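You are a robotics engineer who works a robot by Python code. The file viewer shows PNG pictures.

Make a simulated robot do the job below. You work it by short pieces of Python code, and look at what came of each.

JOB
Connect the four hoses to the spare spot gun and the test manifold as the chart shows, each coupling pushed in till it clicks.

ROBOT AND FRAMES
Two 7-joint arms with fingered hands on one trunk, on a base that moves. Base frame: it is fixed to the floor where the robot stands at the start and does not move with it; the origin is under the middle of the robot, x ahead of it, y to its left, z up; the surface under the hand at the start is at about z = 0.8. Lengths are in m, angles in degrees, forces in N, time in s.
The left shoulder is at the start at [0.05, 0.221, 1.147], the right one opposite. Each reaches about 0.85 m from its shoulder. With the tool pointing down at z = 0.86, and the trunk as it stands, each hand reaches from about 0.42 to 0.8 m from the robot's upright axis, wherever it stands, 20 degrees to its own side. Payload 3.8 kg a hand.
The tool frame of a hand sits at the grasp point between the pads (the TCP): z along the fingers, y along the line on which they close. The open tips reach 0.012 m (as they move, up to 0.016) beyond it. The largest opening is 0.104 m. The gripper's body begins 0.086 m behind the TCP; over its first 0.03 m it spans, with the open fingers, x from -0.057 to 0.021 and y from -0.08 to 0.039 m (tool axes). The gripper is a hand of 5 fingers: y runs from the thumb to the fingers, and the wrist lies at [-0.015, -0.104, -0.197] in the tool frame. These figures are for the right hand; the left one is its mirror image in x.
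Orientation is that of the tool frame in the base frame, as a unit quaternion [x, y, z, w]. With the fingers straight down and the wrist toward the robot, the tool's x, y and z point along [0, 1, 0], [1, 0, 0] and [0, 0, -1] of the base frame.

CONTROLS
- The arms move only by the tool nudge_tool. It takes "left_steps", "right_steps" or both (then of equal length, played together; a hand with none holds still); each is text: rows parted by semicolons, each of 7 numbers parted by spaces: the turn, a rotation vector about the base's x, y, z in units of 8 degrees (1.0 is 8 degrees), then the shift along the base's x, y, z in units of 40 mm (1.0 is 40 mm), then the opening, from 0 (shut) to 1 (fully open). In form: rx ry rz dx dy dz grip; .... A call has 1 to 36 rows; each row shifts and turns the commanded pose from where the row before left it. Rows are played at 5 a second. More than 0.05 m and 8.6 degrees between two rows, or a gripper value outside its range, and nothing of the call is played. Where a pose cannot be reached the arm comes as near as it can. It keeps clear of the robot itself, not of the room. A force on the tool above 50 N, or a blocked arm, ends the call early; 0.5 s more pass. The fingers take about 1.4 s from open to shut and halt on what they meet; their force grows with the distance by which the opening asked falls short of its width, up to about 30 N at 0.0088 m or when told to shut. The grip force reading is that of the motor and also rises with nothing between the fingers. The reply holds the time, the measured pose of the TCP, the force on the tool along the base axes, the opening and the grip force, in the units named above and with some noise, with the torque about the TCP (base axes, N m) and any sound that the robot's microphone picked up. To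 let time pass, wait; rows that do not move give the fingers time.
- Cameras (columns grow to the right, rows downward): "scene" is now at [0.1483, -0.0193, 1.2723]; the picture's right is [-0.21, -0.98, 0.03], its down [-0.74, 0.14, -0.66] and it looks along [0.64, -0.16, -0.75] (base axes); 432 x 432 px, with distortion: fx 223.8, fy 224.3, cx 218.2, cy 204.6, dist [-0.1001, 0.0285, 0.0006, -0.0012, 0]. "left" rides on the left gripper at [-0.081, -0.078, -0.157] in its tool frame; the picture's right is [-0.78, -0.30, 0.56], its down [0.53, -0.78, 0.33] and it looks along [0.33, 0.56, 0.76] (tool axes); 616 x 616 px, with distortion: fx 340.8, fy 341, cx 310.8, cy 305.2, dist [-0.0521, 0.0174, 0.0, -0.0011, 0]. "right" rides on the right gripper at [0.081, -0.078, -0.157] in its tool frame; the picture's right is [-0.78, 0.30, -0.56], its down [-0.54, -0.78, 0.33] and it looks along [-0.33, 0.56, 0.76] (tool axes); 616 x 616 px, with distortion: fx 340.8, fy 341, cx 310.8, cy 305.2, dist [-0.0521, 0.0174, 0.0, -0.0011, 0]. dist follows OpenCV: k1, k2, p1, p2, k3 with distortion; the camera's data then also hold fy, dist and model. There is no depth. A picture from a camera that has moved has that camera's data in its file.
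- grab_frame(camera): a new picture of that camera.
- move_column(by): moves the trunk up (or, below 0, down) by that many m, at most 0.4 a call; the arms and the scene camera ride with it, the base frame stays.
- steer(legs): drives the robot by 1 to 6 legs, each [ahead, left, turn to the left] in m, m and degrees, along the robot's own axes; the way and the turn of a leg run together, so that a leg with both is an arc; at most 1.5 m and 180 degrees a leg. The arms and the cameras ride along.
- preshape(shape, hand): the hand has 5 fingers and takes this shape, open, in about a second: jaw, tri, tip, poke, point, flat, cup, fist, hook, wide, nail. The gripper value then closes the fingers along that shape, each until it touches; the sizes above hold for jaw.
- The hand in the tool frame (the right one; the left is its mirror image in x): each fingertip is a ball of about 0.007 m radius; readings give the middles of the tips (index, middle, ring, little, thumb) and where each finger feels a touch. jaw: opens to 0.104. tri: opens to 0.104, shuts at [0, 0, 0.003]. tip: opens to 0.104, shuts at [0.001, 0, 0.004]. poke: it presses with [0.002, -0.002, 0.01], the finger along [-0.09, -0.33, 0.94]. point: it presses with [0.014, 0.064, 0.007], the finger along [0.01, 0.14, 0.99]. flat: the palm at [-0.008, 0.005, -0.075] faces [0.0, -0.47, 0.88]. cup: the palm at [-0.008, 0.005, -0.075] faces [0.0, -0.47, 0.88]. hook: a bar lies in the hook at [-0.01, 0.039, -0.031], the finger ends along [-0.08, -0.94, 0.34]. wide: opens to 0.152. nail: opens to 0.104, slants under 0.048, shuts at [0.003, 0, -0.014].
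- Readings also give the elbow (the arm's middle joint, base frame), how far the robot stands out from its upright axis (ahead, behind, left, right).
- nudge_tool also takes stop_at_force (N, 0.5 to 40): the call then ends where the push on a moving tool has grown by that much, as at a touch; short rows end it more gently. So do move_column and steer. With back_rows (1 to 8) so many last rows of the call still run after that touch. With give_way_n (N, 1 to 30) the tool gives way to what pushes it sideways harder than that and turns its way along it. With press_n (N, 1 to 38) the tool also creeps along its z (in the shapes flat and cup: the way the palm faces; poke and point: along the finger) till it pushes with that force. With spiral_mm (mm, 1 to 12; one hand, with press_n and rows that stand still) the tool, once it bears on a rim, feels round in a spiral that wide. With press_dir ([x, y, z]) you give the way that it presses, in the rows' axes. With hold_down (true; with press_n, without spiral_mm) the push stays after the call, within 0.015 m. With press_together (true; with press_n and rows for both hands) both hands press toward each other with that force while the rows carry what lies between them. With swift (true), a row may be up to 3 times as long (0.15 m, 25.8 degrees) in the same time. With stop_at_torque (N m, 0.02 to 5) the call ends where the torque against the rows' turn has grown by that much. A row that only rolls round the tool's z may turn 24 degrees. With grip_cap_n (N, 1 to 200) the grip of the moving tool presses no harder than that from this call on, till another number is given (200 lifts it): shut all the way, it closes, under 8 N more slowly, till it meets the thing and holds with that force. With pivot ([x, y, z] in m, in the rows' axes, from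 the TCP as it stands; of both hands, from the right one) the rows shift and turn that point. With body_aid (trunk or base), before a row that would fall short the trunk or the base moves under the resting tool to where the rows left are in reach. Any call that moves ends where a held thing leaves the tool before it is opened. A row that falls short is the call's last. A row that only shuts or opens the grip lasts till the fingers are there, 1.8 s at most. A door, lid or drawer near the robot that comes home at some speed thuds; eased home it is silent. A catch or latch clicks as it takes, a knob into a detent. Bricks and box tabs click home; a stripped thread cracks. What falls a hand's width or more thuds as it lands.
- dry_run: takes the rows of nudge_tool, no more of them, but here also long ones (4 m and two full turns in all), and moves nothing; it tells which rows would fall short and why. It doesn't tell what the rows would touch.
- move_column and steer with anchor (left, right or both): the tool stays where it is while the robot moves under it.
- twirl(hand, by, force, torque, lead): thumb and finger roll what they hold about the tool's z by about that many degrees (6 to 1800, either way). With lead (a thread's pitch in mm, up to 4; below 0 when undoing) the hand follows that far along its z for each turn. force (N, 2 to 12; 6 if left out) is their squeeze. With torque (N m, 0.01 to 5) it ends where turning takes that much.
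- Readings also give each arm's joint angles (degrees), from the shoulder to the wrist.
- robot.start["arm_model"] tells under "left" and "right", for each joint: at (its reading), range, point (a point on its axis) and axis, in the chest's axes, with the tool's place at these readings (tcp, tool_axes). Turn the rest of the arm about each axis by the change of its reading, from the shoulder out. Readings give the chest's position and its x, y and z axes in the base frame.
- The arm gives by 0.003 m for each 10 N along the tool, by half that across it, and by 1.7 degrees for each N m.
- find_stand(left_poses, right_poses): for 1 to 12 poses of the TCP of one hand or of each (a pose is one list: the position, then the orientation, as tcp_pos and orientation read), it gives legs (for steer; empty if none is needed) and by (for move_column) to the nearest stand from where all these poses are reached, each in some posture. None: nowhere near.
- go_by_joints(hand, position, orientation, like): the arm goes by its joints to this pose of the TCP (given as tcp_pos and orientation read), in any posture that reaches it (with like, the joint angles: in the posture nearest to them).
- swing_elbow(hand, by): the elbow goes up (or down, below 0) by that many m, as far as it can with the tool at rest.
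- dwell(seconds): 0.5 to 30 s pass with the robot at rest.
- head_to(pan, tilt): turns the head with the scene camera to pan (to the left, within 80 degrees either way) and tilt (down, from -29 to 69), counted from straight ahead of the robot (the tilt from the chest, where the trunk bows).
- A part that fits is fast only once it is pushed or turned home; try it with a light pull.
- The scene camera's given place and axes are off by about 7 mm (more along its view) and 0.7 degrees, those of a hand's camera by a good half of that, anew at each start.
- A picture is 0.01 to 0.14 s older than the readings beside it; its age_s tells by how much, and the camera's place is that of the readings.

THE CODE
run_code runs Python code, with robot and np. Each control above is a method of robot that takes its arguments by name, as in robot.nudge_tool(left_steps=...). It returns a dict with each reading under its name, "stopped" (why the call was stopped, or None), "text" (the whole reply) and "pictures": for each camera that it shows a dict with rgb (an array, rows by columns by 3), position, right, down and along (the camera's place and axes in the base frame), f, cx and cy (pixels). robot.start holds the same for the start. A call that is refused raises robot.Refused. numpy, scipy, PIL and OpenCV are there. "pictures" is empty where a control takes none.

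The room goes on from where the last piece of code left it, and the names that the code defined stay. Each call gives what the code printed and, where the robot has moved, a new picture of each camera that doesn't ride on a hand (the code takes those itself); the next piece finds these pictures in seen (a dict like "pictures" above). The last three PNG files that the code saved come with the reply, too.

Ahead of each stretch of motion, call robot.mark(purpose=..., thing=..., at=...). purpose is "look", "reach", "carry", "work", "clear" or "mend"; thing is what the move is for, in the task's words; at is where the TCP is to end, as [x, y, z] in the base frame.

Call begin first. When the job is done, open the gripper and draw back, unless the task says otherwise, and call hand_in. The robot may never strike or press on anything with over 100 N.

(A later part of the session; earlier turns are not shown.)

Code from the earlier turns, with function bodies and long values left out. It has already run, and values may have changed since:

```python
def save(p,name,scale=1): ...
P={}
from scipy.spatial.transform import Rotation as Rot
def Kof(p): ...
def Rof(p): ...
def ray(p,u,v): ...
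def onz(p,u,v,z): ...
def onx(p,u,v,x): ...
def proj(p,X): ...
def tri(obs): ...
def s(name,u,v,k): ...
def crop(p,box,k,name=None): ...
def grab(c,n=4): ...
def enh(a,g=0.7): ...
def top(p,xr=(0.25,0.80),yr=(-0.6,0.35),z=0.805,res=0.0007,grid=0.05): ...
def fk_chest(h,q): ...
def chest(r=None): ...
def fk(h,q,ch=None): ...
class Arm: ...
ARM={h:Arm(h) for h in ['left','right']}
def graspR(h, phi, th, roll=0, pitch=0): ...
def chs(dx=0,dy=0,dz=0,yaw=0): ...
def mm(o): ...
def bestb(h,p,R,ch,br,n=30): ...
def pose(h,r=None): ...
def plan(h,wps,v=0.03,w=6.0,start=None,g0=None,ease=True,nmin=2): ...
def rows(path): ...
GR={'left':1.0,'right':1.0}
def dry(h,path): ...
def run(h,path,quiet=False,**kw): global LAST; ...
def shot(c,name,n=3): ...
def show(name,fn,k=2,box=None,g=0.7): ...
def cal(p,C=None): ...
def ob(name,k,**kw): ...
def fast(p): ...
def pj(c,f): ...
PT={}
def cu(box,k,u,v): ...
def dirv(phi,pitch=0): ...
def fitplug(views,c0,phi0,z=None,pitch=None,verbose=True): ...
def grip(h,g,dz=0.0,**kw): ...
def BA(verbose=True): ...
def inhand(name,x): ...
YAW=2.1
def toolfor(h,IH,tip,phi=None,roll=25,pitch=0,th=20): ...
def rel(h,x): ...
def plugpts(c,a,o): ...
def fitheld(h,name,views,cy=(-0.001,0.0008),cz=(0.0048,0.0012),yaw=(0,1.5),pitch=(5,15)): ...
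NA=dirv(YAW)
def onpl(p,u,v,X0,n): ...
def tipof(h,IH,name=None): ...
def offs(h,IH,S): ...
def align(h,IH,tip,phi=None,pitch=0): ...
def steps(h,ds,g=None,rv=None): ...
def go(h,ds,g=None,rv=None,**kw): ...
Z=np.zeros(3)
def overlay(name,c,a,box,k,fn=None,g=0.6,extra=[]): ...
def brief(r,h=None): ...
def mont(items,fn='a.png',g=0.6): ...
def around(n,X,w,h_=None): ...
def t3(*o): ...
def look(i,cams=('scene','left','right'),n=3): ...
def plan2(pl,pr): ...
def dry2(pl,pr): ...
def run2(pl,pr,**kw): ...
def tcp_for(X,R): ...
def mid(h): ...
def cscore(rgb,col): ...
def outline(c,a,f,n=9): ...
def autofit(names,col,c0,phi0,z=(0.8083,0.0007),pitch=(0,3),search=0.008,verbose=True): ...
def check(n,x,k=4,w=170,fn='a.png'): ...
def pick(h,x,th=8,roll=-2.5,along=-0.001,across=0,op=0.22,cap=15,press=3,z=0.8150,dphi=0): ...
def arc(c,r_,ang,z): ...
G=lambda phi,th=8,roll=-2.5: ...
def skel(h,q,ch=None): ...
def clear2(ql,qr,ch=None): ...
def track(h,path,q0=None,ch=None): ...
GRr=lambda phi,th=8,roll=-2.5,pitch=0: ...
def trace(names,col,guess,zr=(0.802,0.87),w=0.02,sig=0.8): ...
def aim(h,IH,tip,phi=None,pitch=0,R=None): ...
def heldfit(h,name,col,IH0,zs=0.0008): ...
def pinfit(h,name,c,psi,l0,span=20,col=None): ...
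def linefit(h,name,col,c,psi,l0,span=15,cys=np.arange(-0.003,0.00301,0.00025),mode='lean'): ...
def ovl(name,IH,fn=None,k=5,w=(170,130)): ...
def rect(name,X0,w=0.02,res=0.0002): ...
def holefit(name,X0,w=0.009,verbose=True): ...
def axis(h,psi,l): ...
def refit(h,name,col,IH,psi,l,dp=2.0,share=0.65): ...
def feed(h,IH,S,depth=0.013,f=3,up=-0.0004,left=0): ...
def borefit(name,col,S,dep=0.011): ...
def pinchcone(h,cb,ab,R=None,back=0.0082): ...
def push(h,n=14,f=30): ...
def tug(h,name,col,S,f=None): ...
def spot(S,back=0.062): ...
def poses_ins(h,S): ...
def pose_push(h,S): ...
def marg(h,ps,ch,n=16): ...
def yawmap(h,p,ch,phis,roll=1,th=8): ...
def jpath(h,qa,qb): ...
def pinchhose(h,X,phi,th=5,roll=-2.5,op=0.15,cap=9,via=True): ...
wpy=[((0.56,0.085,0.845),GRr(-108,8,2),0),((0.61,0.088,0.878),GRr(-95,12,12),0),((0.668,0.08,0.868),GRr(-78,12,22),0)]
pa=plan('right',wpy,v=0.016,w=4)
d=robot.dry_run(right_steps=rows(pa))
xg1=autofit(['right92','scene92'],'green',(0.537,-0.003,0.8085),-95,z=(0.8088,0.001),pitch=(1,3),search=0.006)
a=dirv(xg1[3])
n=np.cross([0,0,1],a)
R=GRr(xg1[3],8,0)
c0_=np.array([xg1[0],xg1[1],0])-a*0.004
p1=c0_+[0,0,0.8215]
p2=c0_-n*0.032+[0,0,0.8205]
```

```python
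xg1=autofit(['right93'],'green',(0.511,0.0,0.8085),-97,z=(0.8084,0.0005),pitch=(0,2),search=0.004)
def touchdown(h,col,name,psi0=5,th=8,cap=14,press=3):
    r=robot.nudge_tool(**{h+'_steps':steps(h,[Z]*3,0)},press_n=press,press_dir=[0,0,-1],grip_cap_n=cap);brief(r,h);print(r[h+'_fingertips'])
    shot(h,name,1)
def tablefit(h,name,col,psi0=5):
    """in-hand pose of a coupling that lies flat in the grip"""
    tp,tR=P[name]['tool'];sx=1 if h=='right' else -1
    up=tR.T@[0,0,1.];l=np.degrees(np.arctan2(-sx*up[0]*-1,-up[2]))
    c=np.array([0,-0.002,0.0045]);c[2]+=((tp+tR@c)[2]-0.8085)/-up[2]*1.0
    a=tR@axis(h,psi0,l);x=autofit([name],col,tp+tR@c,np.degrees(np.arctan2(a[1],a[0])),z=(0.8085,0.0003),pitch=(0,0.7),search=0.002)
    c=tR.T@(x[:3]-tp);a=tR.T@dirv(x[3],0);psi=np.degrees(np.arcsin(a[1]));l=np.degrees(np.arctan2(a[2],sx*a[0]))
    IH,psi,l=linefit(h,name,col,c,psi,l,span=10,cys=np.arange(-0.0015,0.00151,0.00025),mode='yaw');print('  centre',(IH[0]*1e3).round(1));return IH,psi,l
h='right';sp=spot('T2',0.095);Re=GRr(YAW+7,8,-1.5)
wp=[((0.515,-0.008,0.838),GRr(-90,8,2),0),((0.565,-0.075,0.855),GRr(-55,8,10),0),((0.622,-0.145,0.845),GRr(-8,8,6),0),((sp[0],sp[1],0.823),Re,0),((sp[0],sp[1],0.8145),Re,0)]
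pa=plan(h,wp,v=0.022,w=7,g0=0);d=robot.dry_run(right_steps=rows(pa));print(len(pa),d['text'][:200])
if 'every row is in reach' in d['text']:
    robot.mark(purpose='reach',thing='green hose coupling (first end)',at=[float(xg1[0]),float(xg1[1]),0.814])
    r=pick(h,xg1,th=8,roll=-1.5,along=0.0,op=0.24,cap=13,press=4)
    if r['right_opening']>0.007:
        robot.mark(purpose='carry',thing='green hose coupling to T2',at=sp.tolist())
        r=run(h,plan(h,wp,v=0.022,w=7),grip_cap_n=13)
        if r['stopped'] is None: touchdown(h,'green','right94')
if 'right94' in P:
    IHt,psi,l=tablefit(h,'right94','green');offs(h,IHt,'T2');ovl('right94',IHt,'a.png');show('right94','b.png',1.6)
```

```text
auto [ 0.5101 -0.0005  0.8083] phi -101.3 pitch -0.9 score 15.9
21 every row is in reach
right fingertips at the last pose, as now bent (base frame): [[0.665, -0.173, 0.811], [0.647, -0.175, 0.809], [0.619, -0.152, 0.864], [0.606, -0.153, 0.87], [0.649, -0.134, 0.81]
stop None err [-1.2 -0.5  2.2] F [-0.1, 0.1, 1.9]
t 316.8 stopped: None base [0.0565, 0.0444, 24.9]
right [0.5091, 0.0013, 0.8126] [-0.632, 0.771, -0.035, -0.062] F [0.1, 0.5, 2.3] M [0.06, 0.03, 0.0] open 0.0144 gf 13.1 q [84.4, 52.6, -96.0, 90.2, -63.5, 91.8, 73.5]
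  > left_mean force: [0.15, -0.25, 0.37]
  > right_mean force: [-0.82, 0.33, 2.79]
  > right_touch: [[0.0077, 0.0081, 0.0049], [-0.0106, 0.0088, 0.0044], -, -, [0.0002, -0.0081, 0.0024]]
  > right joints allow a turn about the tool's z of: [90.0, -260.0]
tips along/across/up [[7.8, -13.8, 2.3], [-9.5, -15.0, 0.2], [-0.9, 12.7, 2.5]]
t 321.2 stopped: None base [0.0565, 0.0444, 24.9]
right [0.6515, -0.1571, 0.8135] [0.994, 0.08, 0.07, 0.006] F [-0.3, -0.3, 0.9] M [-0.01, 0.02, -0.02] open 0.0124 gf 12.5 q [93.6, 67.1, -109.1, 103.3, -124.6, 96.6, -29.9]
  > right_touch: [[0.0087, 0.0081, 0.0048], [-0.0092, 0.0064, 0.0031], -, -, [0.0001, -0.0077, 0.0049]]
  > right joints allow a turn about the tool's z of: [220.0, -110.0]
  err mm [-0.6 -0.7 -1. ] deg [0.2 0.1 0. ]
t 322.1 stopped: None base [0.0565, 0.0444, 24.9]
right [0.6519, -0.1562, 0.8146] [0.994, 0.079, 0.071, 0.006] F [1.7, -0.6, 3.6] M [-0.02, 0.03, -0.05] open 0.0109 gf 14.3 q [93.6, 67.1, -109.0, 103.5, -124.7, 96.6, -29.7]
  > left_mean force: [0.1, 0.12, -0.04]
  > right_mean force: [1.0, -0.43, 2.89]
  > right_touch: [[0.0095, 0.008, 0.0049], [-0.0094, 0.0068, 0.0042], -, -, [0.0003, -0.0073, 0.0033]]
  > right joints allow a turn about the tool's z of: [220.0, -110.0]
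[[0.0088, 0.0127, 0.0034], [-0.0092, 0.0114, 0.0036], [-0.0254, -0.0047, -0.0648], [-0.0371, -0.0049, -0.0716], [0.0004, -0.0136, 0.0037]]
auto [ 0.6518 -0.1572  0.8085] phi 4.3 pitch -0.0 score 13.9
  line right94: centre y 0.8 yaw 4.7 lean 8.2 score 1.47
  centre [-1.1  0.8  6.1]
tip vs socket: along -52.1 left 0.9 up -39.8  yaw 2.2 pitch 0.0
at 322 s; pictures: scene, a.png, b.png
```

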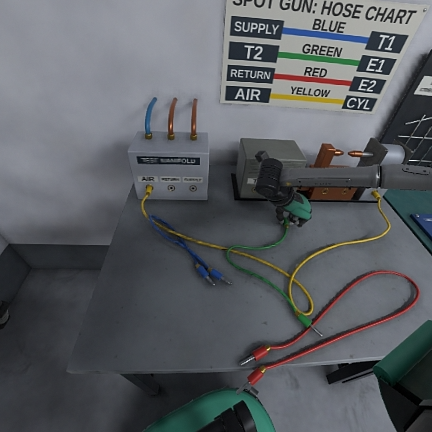

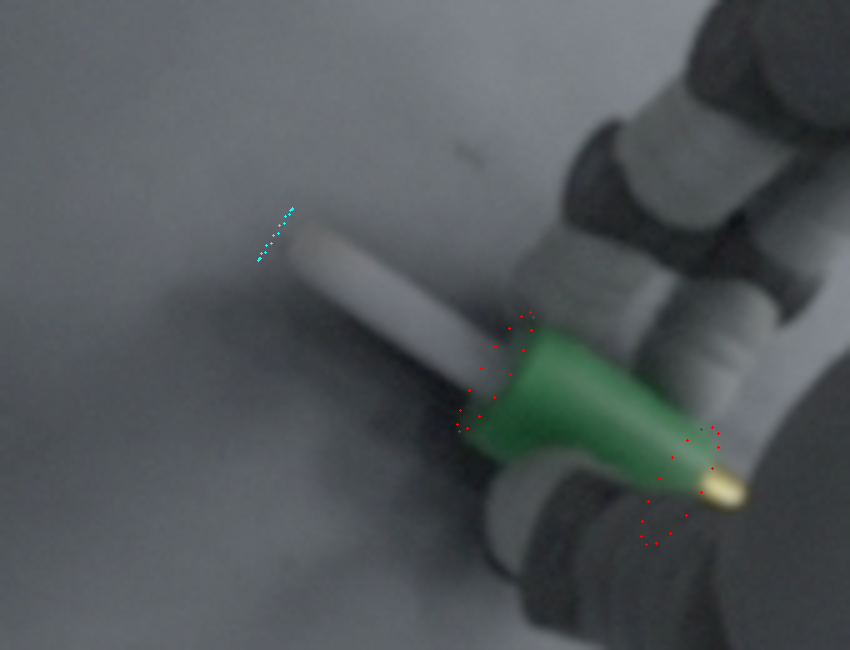

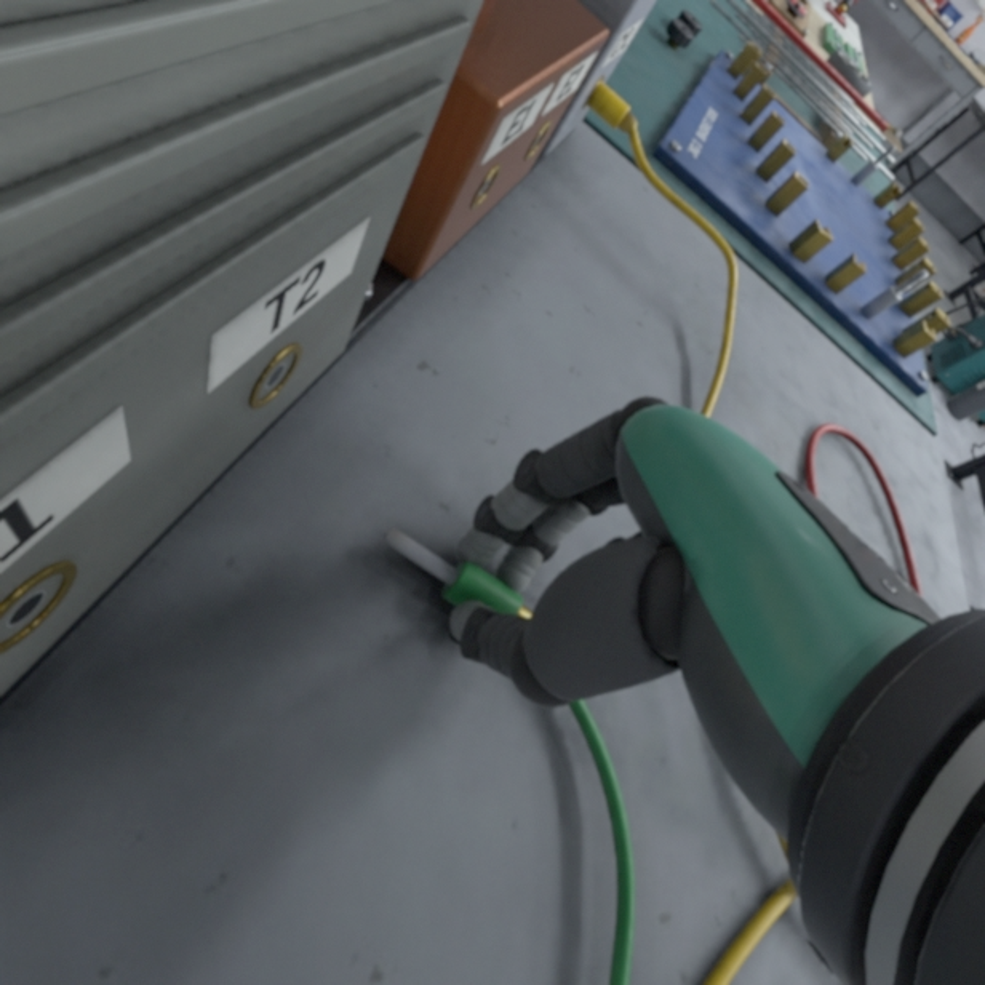

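```python
h='right'
r=robot.nudge_tool(right_steps=steps(h,[Z]*5,0),press_n=7,press_dir=[0,0,-1],grip_cap_n=9);brief(r,h);print(r[h+'_fingertips'])
shot(h,'right95',1)
IHt,psi,l=tablefit(h,'right95','green');offs(h,IHt,'T2');ovl('right95',IHt,'a.png');holefit('right95',PT['T2']);holefit('right95',PT['T1']);
```

```text
t 323.3 stopped: None base [0.0565, 0.0444, 24.9]
right [0.6523, -0.1575, 0.8134] [0.994, 0.079, 0.072, 0.007] F [-1.0, -0.4, 6.7] M [0.0, -0.01, -0.05] open 0.0123 gf 9.4 q [93.4, 67.0, -109.0, 103.3, -124.7, 96.5, -29.6]
  > left_mean force: [0.16, -0.08, 0.25]
  > right_mean force: [0.7, 0.02, 5.11]
  > right_touch: [[0.0097, 0.0081, 0.0049], [-0.0081, 0.0063, 0.0045], -, -, [0.0001, -0.0077, 0.0038]]
  > right joints allow a turn about the tool's z of: [220.0, -110.0]
[[0.0088, 0.0127, 0.0034], [-0.0092, 0.0114, 0.0036], [-0.0254, -0.0047, -0.0648], [-0.0371, -0.0049, -0.0716], [-0.0002, -0.0144, 0.003]]
auto [ 0.6519 -0.1561  0.8084] phi 4.3 pitch -0.1 score 14.4
  line right95: centre y -1.6 yaw 4.4 lean 8.3 score 1.57
  centre [-0.9 -1.6  4.8]
tip vs socket: along -52.0 left 2.3 up -39.8  yaw 2.5 pitch -0.0
right95 left 6.4 up 5.4 contrast 0.36 [163.5 235.2]
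right95 left 7.0 up 8.8 contrast 0.50 [-11.2 394.3]
at 324 s; pictures: scene, a.png
```

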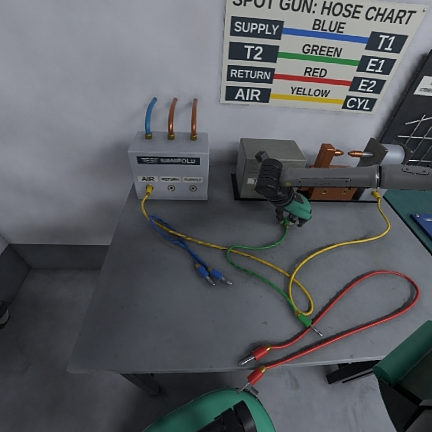

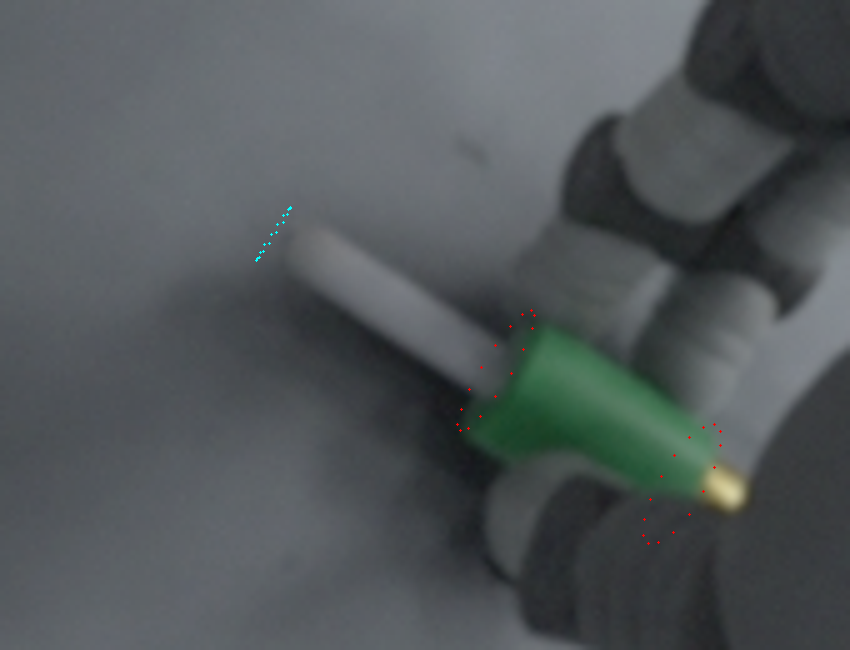

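```python
print(proj(cal(P['right94']),PT['T2']),proj(cal(P['right94']),PT['T1']),'seen (171.4,233.9) (16,379)')
def start(h,col,S,IHt,psi,l,name,roll=10,pre=0.018,cap=13,dp=1.0):
    tp,tR=pose(h);IHp=(IHt[0],axis(h,psi,l-dp));sg=1 if h=='right' else -1
    p,R=aim(h,IHp,PT[S]-NA*pre,R=Rot.from_rotvec(NA*np.radians(roll*sg)).as_matrix()@tR)
    robot.mark(purpose='carry',thing=col+' hose coupling to '+S,at=(p+NA*(pre+0.01)).tolist())
    r=run(h,plan(h,[(tp+[0,0,0.016]+NA*0.003,tR,0),(p,R,0)],v=0.013,w=5),grip_cap_n=cap);print(r[h+'_fingertips'])
    if r['stopped']: return None
    shot(h,name+'a',1);IH,psi2,l2=refit(h,name+'a',col,IHt,psi,l,dp=dp);offs(h,IH,S)
    if abs(l2-l)<13:
        r=feed(h,IH,S);print(r[h+'_fingertips'])
    shot(h,name+'b',1);return IH
IHt=(IHt[0]-IHt[1]*0.0012,IHt[1])
IH=start('right','green','T2',IHt,psi,l,'right96',roll=10,cap=12)
ovl('right96a',IH,'a.png');ovl('right96b',IH,'b.png')
```

```text
[[170.1532 235.3377]] [[ 17.0402 381.9128]] seen (171.4,233.9) (16,379)
t 325.4 stopped: stopped in row 6 (right hand): the held thing left the tool; the commanded pose is now the measured one base [0.0565, 0.0444, 24.9]
right [0.6836, -0.1577, 0.8489] [0.994, 0.053, 0.06, -0.076] F [-0.6, 0.7, 0.5] M [0.01, -0.02, 0.01] open 0.0001 gf 2.6 q [96.4, 69.9, -103.6, 97.8, -116.6, 92.6, -38.0]
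  > right joints allow a turn about the tool's z of: [230.0, -100.0]
  > stopped in row 6 (right hand): the held thing left the tool; the commanded pose is now the measured one
  EXTRA {'stopped in row 6 (right hand)': 'the held thing left the tool; the commanded pose is now the measured one'}
  err mm [-3.9 -0.3 -4. ] deg [-0.3  0.5  0.2]
[[0.0086, 0.0065, 0.0038], [-0.0094, 0.0055, 0.0041], [-0.0249, -0.0068, -0.0551], [-0.0367, -0.0073, -0.0618], [0.0001, -0.009, 0.0033]]
Traceback (most recent call last):
  File "code148", line 14, in <module>
    ovl('right96a',IH,'a.png');ovl('right96b',IH,'b.png')
    ~~~^^^^^^^^^^^^^^^^^^^^^^^
  File "code117", line 22, in ovl
    tp,tR=P[name]['tool'];return overlay(name,tp+tR@IH[0],tR@IH[1],around(name,tp+tR@(IH[0]+IH[1]*0.022),*w),k,fn)
          ~^^^^^^
KeyError: 'right96a'
at 326 s; pictures: scene
```

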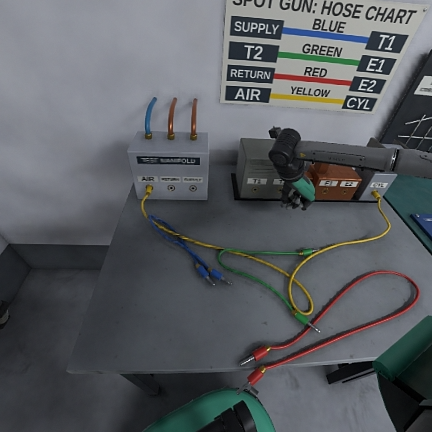

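```python
look(97,('right','scene','left'),3)
top(cal(P['scene97']),(0.25,0.78),(-0.5,0.3),0.804,0.0008).save('b.png');show('right97','a.png',1.6);show('left97','c.png',1.6)
ch=chest()
def marg2(p,R): 
    m,q=bestb('right',p,R,ch,1,40);return m,q
for p,ph_ in [((0.55,-0.2,0.813),-80),((0.60,-0.18,0.84),-35),((0.62,-0.156,0.813),9),((0.714,-0.155,0.852),9),((0.62,-0.305,0.813),9),((0.62,-0.075,0.813),9),((0.61,0.113,0.813),9),((0.705,0.115,0.852),9)]:
    print(p,ph_,[marg2(p,GRr(ph_,th,ro)) for th,ro in ((0,-1),(0,12))])
```

```text
(0.55, -0.2, 0.813) -80 [(17, [104, 73, -121, 90, -70, 98, 28]), (31, [-35, 109, 12, 103, -68, 78, 29])]
(0.6, -0.18, 0.84) -35 [(10, [109, 64, -123, 92, -88, 105, -3]), (18, [108, 75, -117, 101, -93, 97, -4])]
(0.62, -0.156, 0.813) 9 [(17, [100, 66, -116, 105, -116, 98, -32]), (27, [103, 74, -117, 106, -111, 88, -38])]
(0.714, -0.155, 0.852) 9 [(18, [101, 57, -112, 82, -114, 97, -47]), (28, [108, 62, -118, 83, -103, 87, -51])]
(0.62, -0.305, 0.813) 9 [(24, [83, 88, -99, 105, -128, 91, -50]), (41, [5, 99, -25, 103, -110, 74, -55])]
(0.62, -0.075, 0.813) 9 [(15, [101, 52, -117, 98, -109, 100, -25]), (26, [106, 59, -121, 102, -104, 88, -29])]
(0.61, 0.113, 0.813) 9 [(17, [102, 15, -122, 70, -89, 98, -21]), (24, [100, 27, -114, 80, -93, 91, -20])]
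(0.705, 0.115, 0.852) 9 [(15, [97, 6, -118, 38, -94, 100, -44]), (25, [103, 17, -120, 52, -84, 90, -41])]
at 326 s; pictures: b.png, a.png, c.png
```

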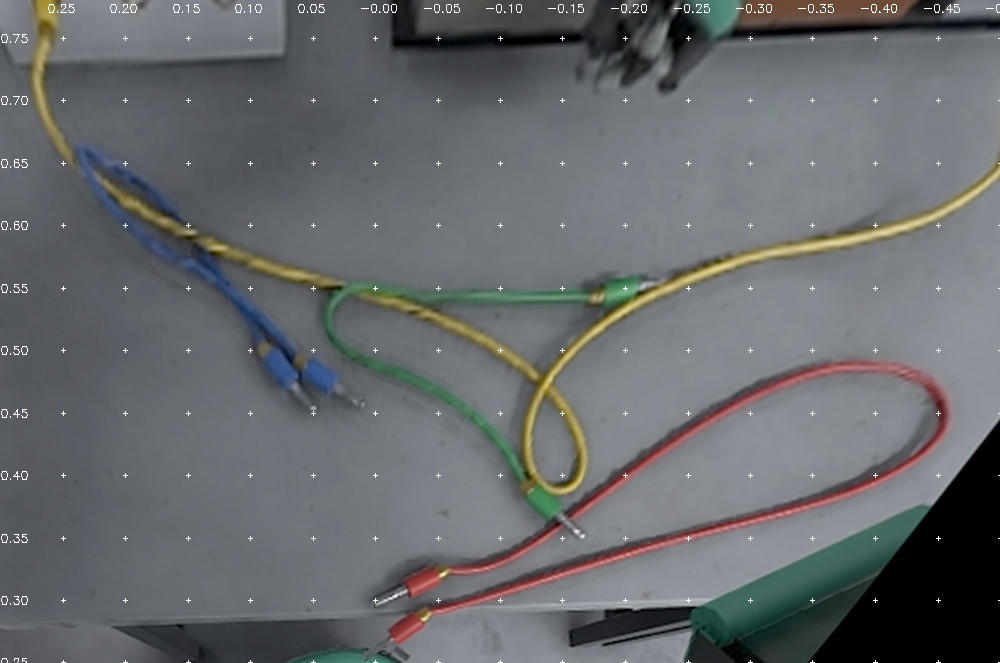

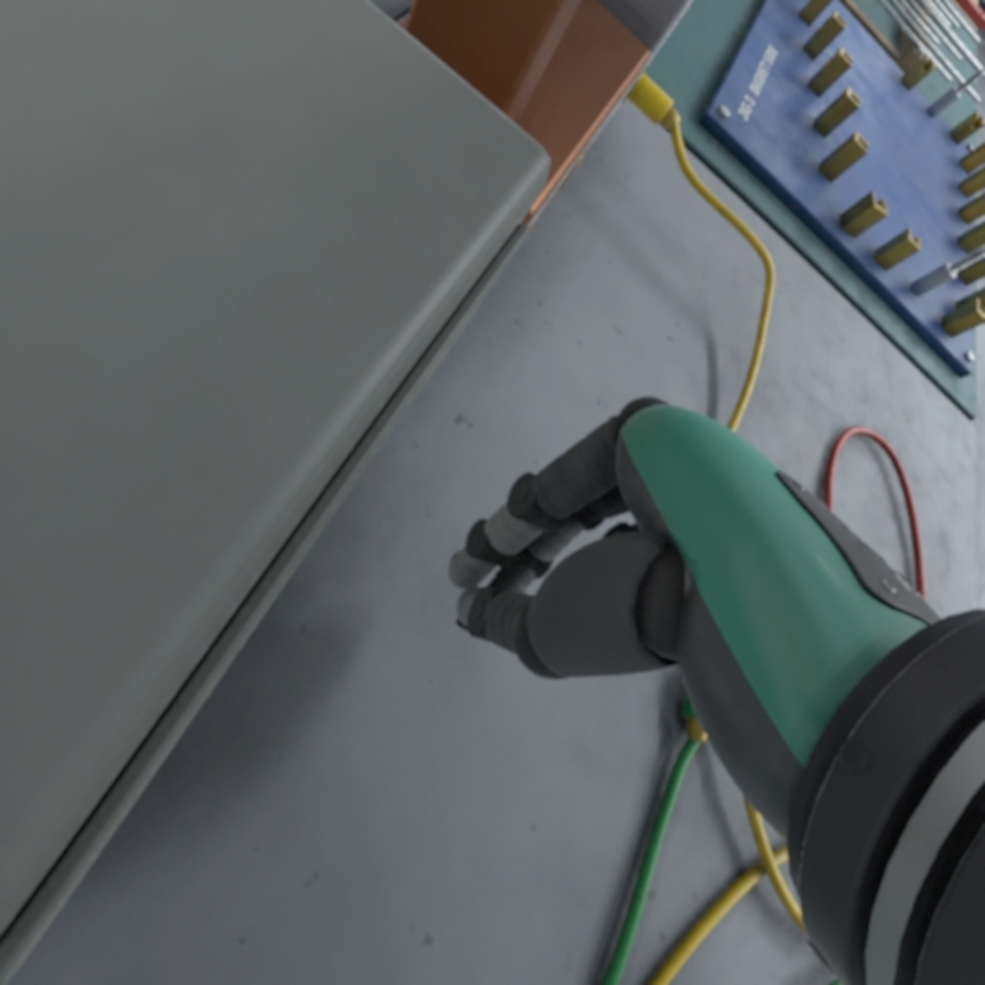

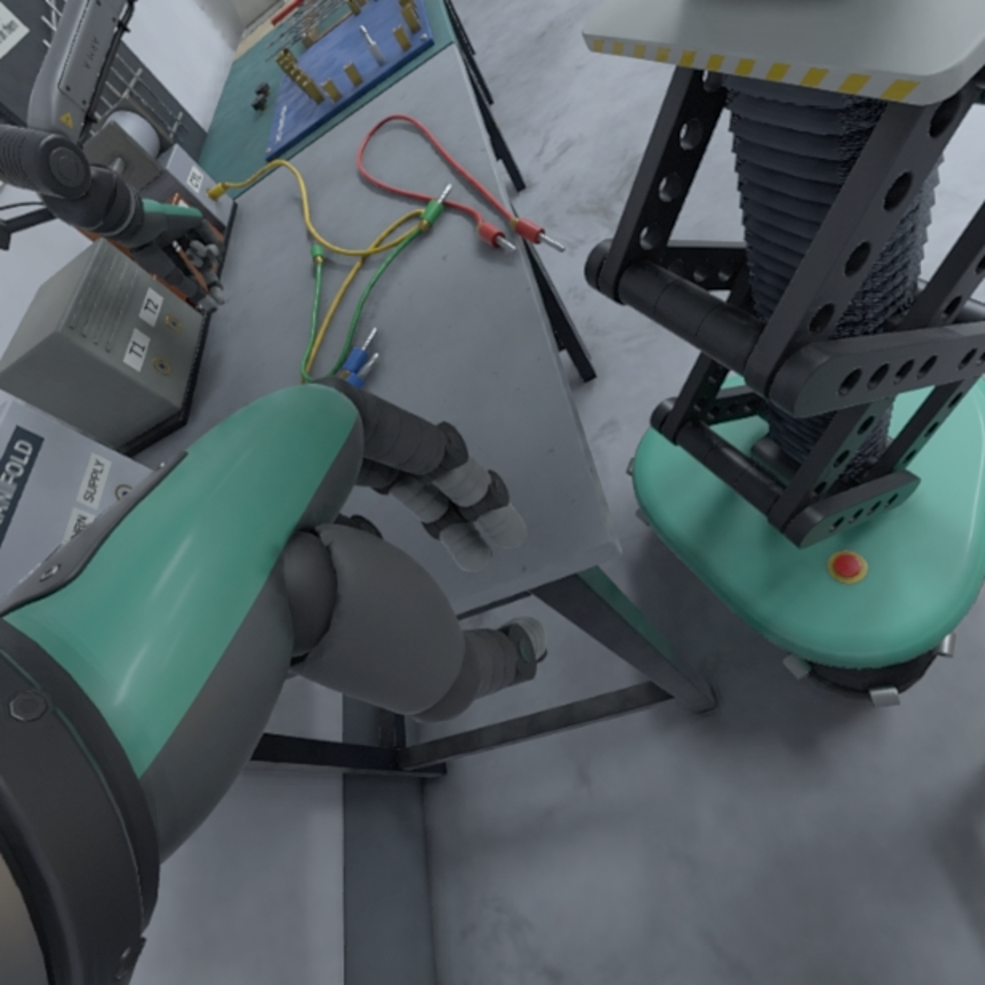

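```python
H=trace(['scene97','left97'],'green',[(0.548,0.0,-88),(0.54,0.028,-40),(0.52,0.037,5),(0.50,0.025,55),(0.487,0.0,70)],zr=(0.798,0.84),w=0.015)
for p,ph_,ro in [((0.52,0.035,0.815),5,4),((0.52,0.035,0.815),5,10),((0.50,0.0,0.92),8,30),((0.48,-0.06,1.05),15,45),((0.52,-0.16,1.06),55,45),((0.56,-0.22,1.04),95,45),((0.50,-0.22,0.93),95,25),((0.44,-0.22,0.85),95,5)]:
    print(p,ph_,ro,marg2(p,GRr(ph_,3,ro)),'| other way',marg2(p,GRr(ph_-180,3,-ro)))
```

```text
[ 0.5442 -0.0001  0.8105] 0.86
[0.5414 0.0297 0.812 ] 0.9
[0.5201 0.036  0.833 ] 0.82
[0.4995 0.0253 0.8065] 0.81
[0.4842 0.001  0.811 ] 0.82
(0.52, 0.035, 0.815) 5 4 (13, [98, 39, -112, 108, -100, 102, 1]) | other way (31, [98, 74, -115, 113, -63, 37, 127])
(0.52, 0.035, 0.815) 5 10 (20, [102, 43, -115, 112, -99, 95, 1]) | other way (32, [86, 77, -105, 112, -55, 36, 116])
(0.5, 0.0, 0.92) 8 30 (12, [115, 72, -109, 132, -92, 90, -12]) | other way (27, [75, 94, -88, 117, -23, 48, 88])
(0.48, -0.06, 1.05) 15 45 (10, [142, 95, -110, 134, -72, 102, -35]) | other way (30, [118, 106, -113, 114, -15, 73, 94])
(0.52, -0.16, 1.06) 55 45 (20, [43, 109, -24, 113, -63, 95, -103]) | other way (-1, None)
(0.56, -0.22, 1.04) 95 45 (9, [15, 96, 5, 97, -76, 106, -149]) | other way (-1, None)
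(0.5, -0.22, 0.93) 95 25 (-1, None) | other way (-1, None)
(0.44, -0.22, 0.85) 95 5 (-1, None) | other way (24, [-8, 107, -14, 115, -61, 91, 37])
at 326 s; pictures: none, as the robot has not moved
```

```python
def tq(path,q0=None):
    tr=track('right',path,q0);A=ARM['right'];return [(int(A.margin(q)),round(float(e),3)) for q,e in tr[::2]],tr[-1][0].round()
optA=[((0.528,0.05,0.87),GRr(-15,3,8),0),((0.528,0.036,0.815),GRr(-15,3,2),0),((0.52,0.0,0.93),GRr(-8,3,28),0),((0.51,-0.06,1.02),GRr(10,3,42),0),((0.54,-0.17,1.03),GRr(55,3,42),0),((0.56,-0.22,1.0),GRr(75,3,40),0),((0.50,-0.22,0.91),GRr(75,3,22),0),((0.45,-0.22,0.85),GRr(75,3,5),0)]
optB=[((0.60,-0.06,0.90),GRr(-85,5,10),0),((0.515,0.03,0.87),GRr(-172,3,0),0),((0.52,0.036,0.815),GRr(-175,3,0),0),((0.51,0.0,0.93),GRr(-172,3,-10),0),((0.50,-0.06,1.02),GRr(-160,3,-15),0),((0.52,-0.17,1.03),GRr(-110,3,-5),0),((0.54,-0.22,1.0),GRr(-80,3,5),0),((0.50,-0.22,0.91),GRr(-80,3,5),0),((0.45,-0.22,0.85),GRr(-80,3,5),0)]
for o in (optA,optB):
    for p,R,_ in o: print(p,marg2(p,R))
    pa=plan('right',o,v=0.05,w=12);d=robot.dry_run(right_steps=rows(pa));print(len(pa),d['text'].split('fingertips')[0][:900]);print()
```

```text
(0.528, 0.05, 0.87) (17, [110, 38, -117, 104, -81, 98, 14])
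(0.528, 0.036, 0.815) (19, [106, 32, -122, 98, -82, 96, 13])
(0.52, 0.0, 0.93) (17, [129, 65, -123, 127, -85, 88, 2])
(0.51, -0.06, 1.02) (13, [150, 92, -125, 131, -79, 99, -32])
(0.54, -0.17, 1.03) (24, [43, 107, -28, 112, -69, 91, -104])
(0.56, -0.22, 1.0) (26, [39, 106, -31, 105, -72, 89, -132])
(0.5, -0.22, 0.91) (9, [-30, 48, 51, 135, -121, 104, -132])
(0.45, -0.22, 0.85) (-1, None)
26 right hand would fall short: row 24, 25 (row 24: joint 4 at its end (1 is at the shoulder); short by 0.022 m and 5.0 degrees; the last pose is in reach with the trunk moved by 0.1 m; with body_aid the robot looks for a place from which the rows are in reach)
right 

(0.6, -0.06, 0.9) (16, [110, 56, -113, 88, -65, 99, 51])
(0.515, 0.03, 0.87) (27, [99, 77, -106, 117, -68, 49, 135])
(0.52, 0.036, 0.815) (31, [94, 73, -109, 113, -71, 40, 136])
(0.51, 0.0, 0.93) (24, [105, 89, -105, 120, -54, 53, 123])
(0.5, -0.06, 1.02) (30, [110, 95, -96, 114, -40, 77, 112])
(0.52, -0.17, 1.03) (6, [-10, 109, 15, 97, -38, 109, 62])
(0.54, -0.22, 1.0) (4, [-3, 109, 7, 103, -58, 111, 32])
(0.5, -0.22, 0.91) (8, [22, 96, -23, 113, -71, 107, 38])
(0.45, -0.22, 0.85) (22, [31, 100, -46, 122, -75, 93, 40])
Traceback (most recent call last):
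  File "code151", line 7, in <module>
    pa=plan('right',o,v=0.05,w=12);d=robot.dry_run(right_steps=rows(pa));print(len(pa),d['text'].split('fingertips')[0][:900]);print()
                                     ~~~~~~~~~~~~~^^^^^^^^^^^^^^^^^^^^^^
Refused: the rows must be a list of 1 to 36 entries
at 326 s; pictures: scene
```

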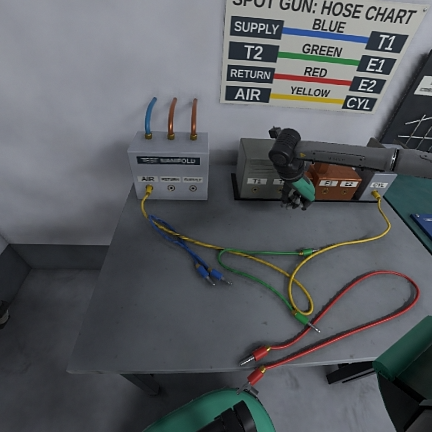

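```python
robot.mark(purpose='mend',thing='green hose coupling (first end), dropped',at=[0.548,-0.178,0.865])
pa=plan('right',[((0.62,-0.165,0.872),GRr(-35,6,12),0.2),((0.548,-0.178,0.865),GRr(-82,2,0),0.24)],v=0.022,w=7,g0=0)
d=robot.dry_run(right_steps=rows(pa));print(len(pa),d['text'][:200])
if 'every row is in reach' in d['text']:
    r=run('right',pa)
    look(98,('right','scene'),3);show('right98','b.png',1.6)
    xg1=autofit(['right98','scene97'],'green',(0.547,-0.195,0.8085),-82,z=(0.8085,0.001),pitch=(0,3),search=0.006);check('right98',xg1,k=6,w=150,fn='a.png')
    H=trace(['right98','scene97'],'yellow',[(0.49,-0.165,-55),(0.51,-0.195,-60),(0.53,-0.225,-62),(0.55,-0.27,-70)],zr=(0.80,0.85),w=0.03)
```

```text
17 every row is in reach
right fingertips at the last pose, as now bent (base frame): [[0.545, -0.187, 0.861], [0.543, -0.169, 0.86], [0.552, -0.15, 0.919], [0.551, -0.137, 0.924], [0.556, -0.176, 0.862]
t 329.2 stopped: None base [0.0565, 0.0444, 24.9]
right [0.5497, -0.1762, 0.8644] [0.755, -0.655, 0.015, 0.014] F [-0.6, 0.3, 0.1] M [-0.02, 0.0, -0.01] open 0.0244 gf 0.0 q [89.1, 75.5, -94.1, 94.9, -72.7, 108.8, 38.6]
  > right joints allow a turn about the tool's z of: [140.0, -210.0]
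  err mm [ 1.7  1.8 -0.6] deg [-0.4  0.   0.1]
auto [ 0.544  -0.1914  0.8086] phi -76.7 pitch 0.3 score 47.0
[ 0.5113 -0.1501  0.8495] 0.69
[ 0.5235 -0.1872  0.816 ] 0.87
[ 0.5409 -0.2192  0.8125] 0.8
[ 0.5624 -0.2655  0.8095] 0.88
at 329 s; pictures: scene, b.png, a.png
```

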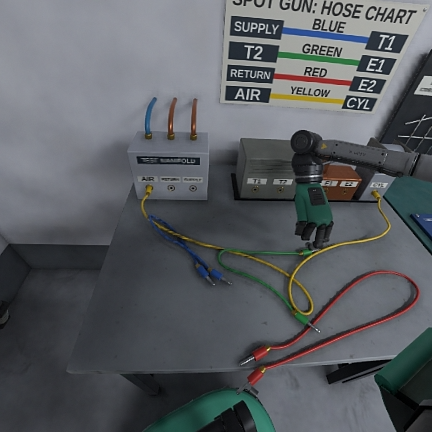

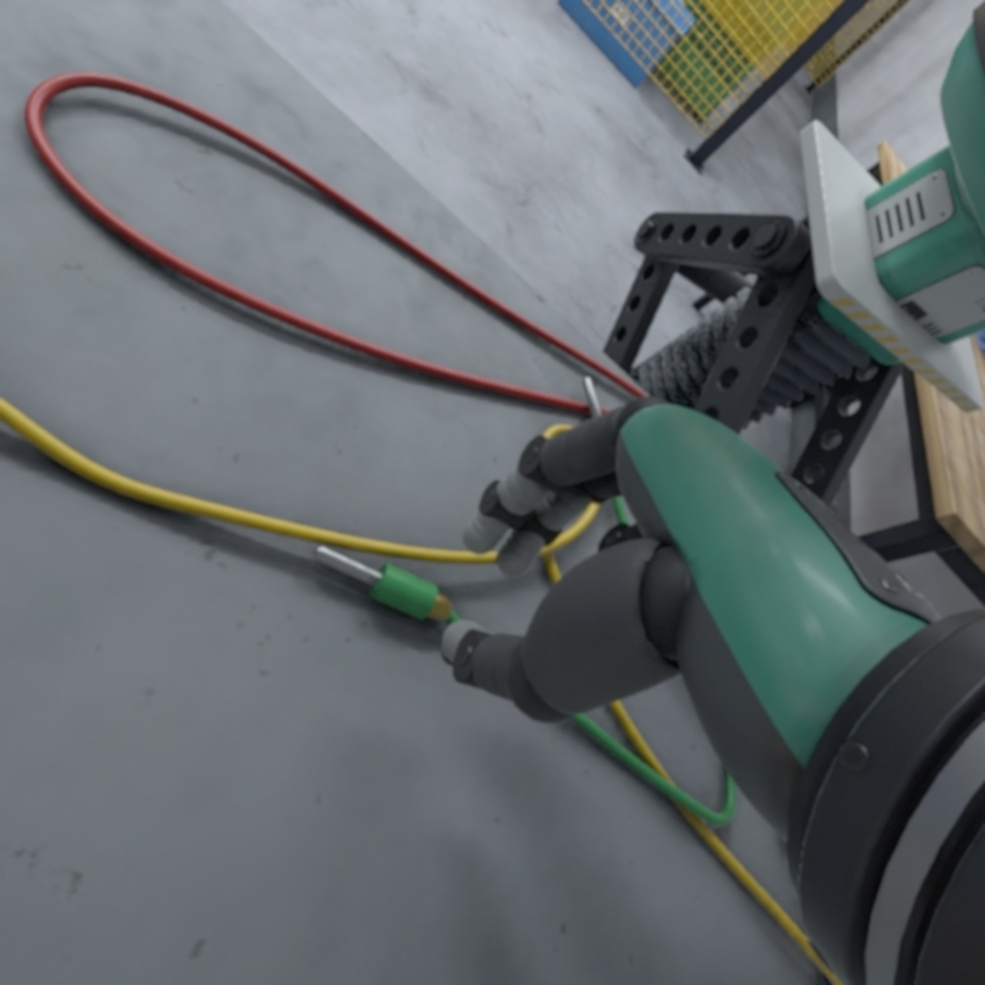

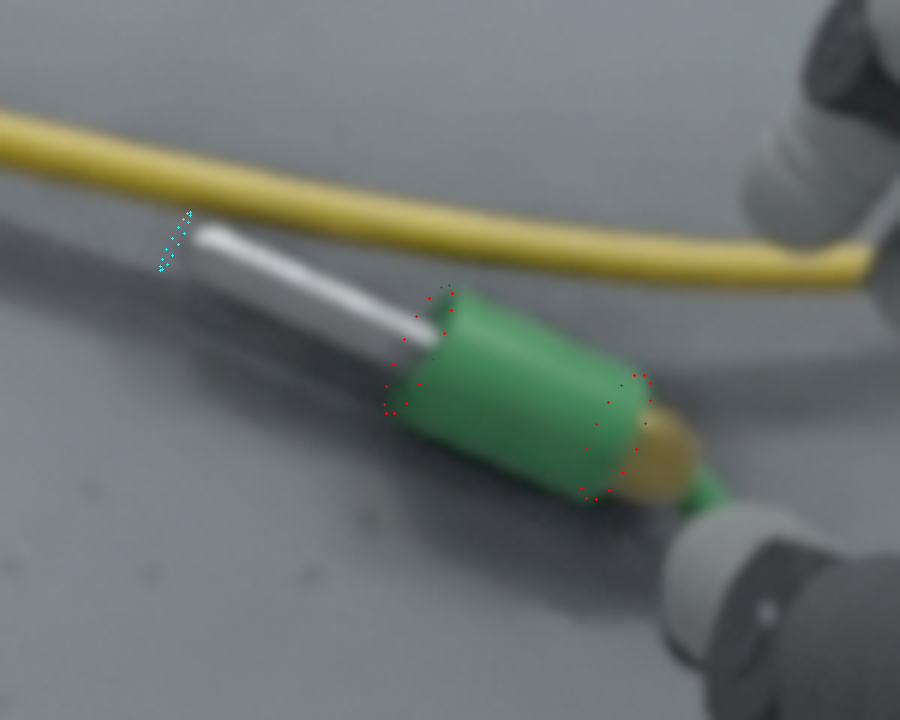

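```python
xg1=autofit(['right98'],'green',xg1[:3],xg1[3],z=(0.8084,0.0004),pitch=(0,2),search=0.002)
def pick2(h,x,th=1,roll=-2,along=-0.002,op=0.24,cap=18,press=5,behind=0.0,dphi=0,z=0.8145):
    a=dirv(x[3]);R=graspR(h,x[3]+dphi,th,roll);tgt=np.array([x[0],x[1],0])+along*a-(R@[0,-0.001,0.0035])*[1,1,0];tgt[2]=z
    wp=[(tgt-a*behind+[0,0,0.016],R,op)]+([(tgt-a*behind*0.85+[0,0,0.002],R,op)] if behind else [])+[(tgt,R,op)]
    if pose(h)[0][2]<z+0.02: wp=wp[1:]
    r=run(h,plan(h,wp,v=0.009,w=3.5),quiet=True);e=tgt-pose(h)[0];print('stop',r['stopped'],'err',(e*1e3).round(1),'F',r[h+'_contact_force']);e[2]=0
    r=robot.nudge_tool(**{h+'_steps':steps(h,[e*0.9],op-0.03)+'; '+steps(h,[Z],op-0.03)+'; '+steps(h,[Z,Z],0)},grip_cap_n=cap,press_n=press,press_dir=[0,0,-1]);GR[h]=0;brief(r,h);rel(h,x);return r
robot.mark(purpose='reach',thing='green hose coupling (first end)',at=[float(xg1[0]),float(xg1[1]),0.813])
r=pick2('right',xg1,behind=0.026,op=0.25);print(r['right_fingertips'])
shot('right','right99',1);mont([('right99',(200,290,400,450),5)],'a.png',g=0.5)
```

```text
auto [ 0.5439 -0.191   0.8084] phi -78.6 pitch -1.9 score 23.6
stop None err [ 0.4  1.2 -1.8] F [-0.1, 2.2, 5.8]
t 333.3 stopped: None base [0.0566, 0.0444, 24.9]
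right [0.5421, -0.1893, 0.8175] [0.773, -0.634, -0.005, 0.018] F [-1.0, 0.5, 6.3] M [-0.03, 0.0, 0.0] open 0.0089 gf 17.7 q [89.4, 74.4, -102.2, 92.1, -73.7, 103.5, 31.1]
  > left_mean force: [-0.02, 0.22, 0.24]
  > right_mean force: [-1.78, 0.42, 5.44]
  > right_touch: [[0.0073, 0.0077, 0.0057], [-0.008, 0.0072, 0.0047], -, -, [-0.0007, -0.007, 0.0048]]
  > right joints allow a turn about the tool's z of: [140.0, -200.0]
tips along/across/up [[6.5, -13.4, 5.5], [-10.2, -11.9, 5.1], [-1.8, 10.8, 5.3]]
[[0.0085, 0.0118, 0.0041], [-0.0082, 0.0103, 0.0042], [-0.0249, -0.0077, -0.0589], [-0.0355, -0.0077, -0.0647], [0.0001, -0.0124, 0.0034]]
at 333 s; pictures: scene, a.png
```

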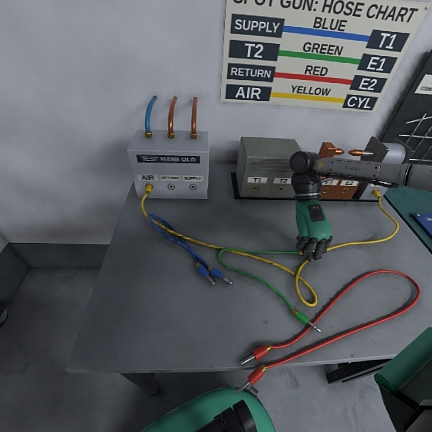

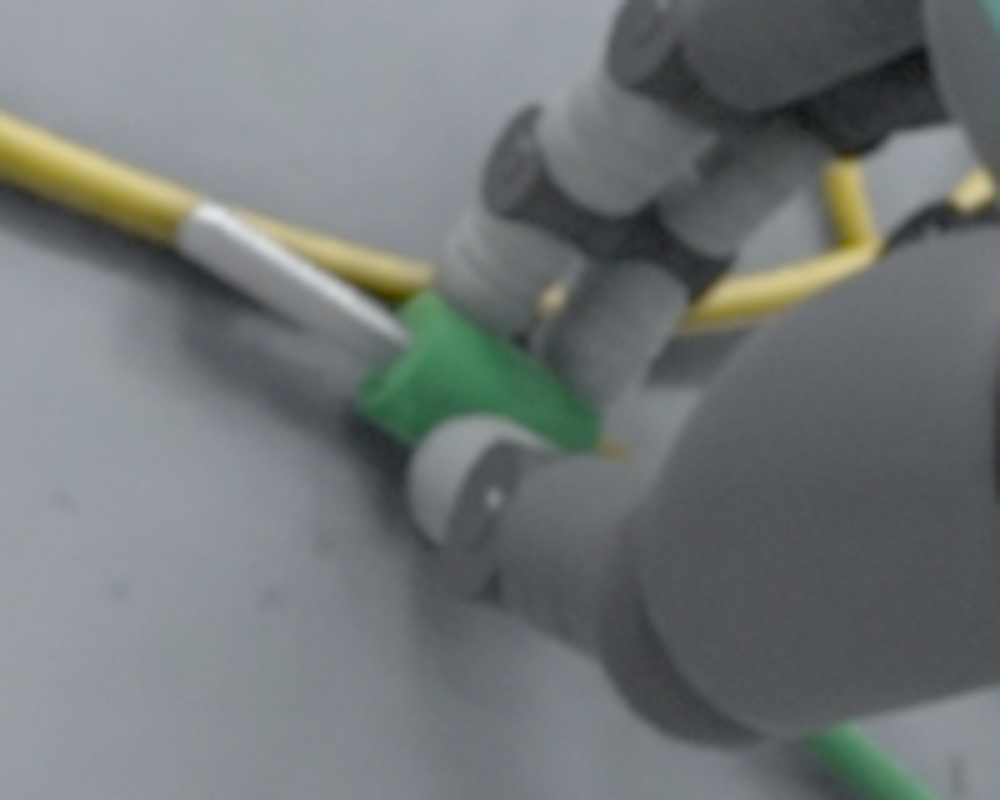

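```python
h='right';a=dirv(xg1[3]);n=np.cross([0,0,1],a)
robot.mark(purpose='mend',thing='green hose coupling (first end), seat the grip',at=(pose(h)[0]+n*0.032).tolist())
r=go(h,[[0,0,0.003],n*0.008+[0,0,0.001],n*0.012,n*0.009-[0,0,0.001],n*0.004-[0,0,0.001]],0,rv=[0,0,1.6],grip_cap_n=10)
r=robot.nudge_tool(right_steps=steps(h,[Z],0.2)+'; '+steps(h,[[0,0,-0.003],Z],0.2));GR[h]=0.2
r=robot.nudge_tool(right_steps=steps(h,[Z,Z],0.19)+'; '+steps(h,[Z,Z],0),grip_cap_n=18,press_n=5,press_dir=[0,0,-1]);GR[h]=0;brief(r,h);print(r['right_fingertips'],mid(h))
shot('right','right100',1);mont([('right100',(200,290,400,450),5)],'a.png',g=0.5)
IHt,psi,l=tablefit(h,'right100','green',psi0=1);ovl('right100',IHt,'b.png')
```

```text
t 334.7 stopped: None base [0.0565, 0.0444, 24.9]
right [0.5742, -0.1819, 0.8164] [0.816, -0.578, -0.005, 0.017] F [-1.8, -0.3, 2.2] M [-0.04, 0.05, 0.01] open 0.0077 gf 4.4 q [89.6, 68.3, -101.7, 85.5, -77.3, 106.6, 23.0]
  > right_touch: [[0.0077, 0.0063, 0.0057], [-0.0085, 0.0065, 0.006], -, -, [-0.0003, -0.0076, 0.0046]]
  > right joints allow a turn about the tool's z of: [150.0, -190.0]
t 338.5 stopped: None base [0.0565, 0.0444, 24.9]
right [0.5744, -0.1817, 0.8121] [0.816, -0.578, -0.003, 0.016] F [2.1, 0.2, 3.7] M [-0.01, -0.08, 0.01] open 0.0106 gf 18.2 q [89.1, 67.8, -101.7, 85.0, -77.5, 105.8, 22.9]
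  > left_mean force: [-0.04, -0.13, -0.01]
  > right_mean force: [0.75, 0.11, 3.95]
  > right_touch: [[0.0086, 0.0067, 0.0047], [-0.0087, 0.008, 0.0041], -, -, [0.0004, -0.01, 0.0039]]
  > right joints allow a turn about the tool's z of: [150.0, -190.0]
[[0.0095, 0.0113, 0.0037], [-0.0085, 0.0116, 0.0042], [-0.0248, -0.0073, -0.0627], [-0.0368, -0.0073, -0.0667], [0.0007, -0.0128, 0.0034]] [ 0.5767 -0.1863  0.8086]
auto [ 0.5748 -0.1849  0.8084] phi -69.2 pitch 0.1 score 14.4
  line right100: centre y 0.5 yaw -2.0 lean 0.7 score 1.25
  centre [3.1 0.5 3.7]
at 339 s; pictures: scene, a.png, b.png
```

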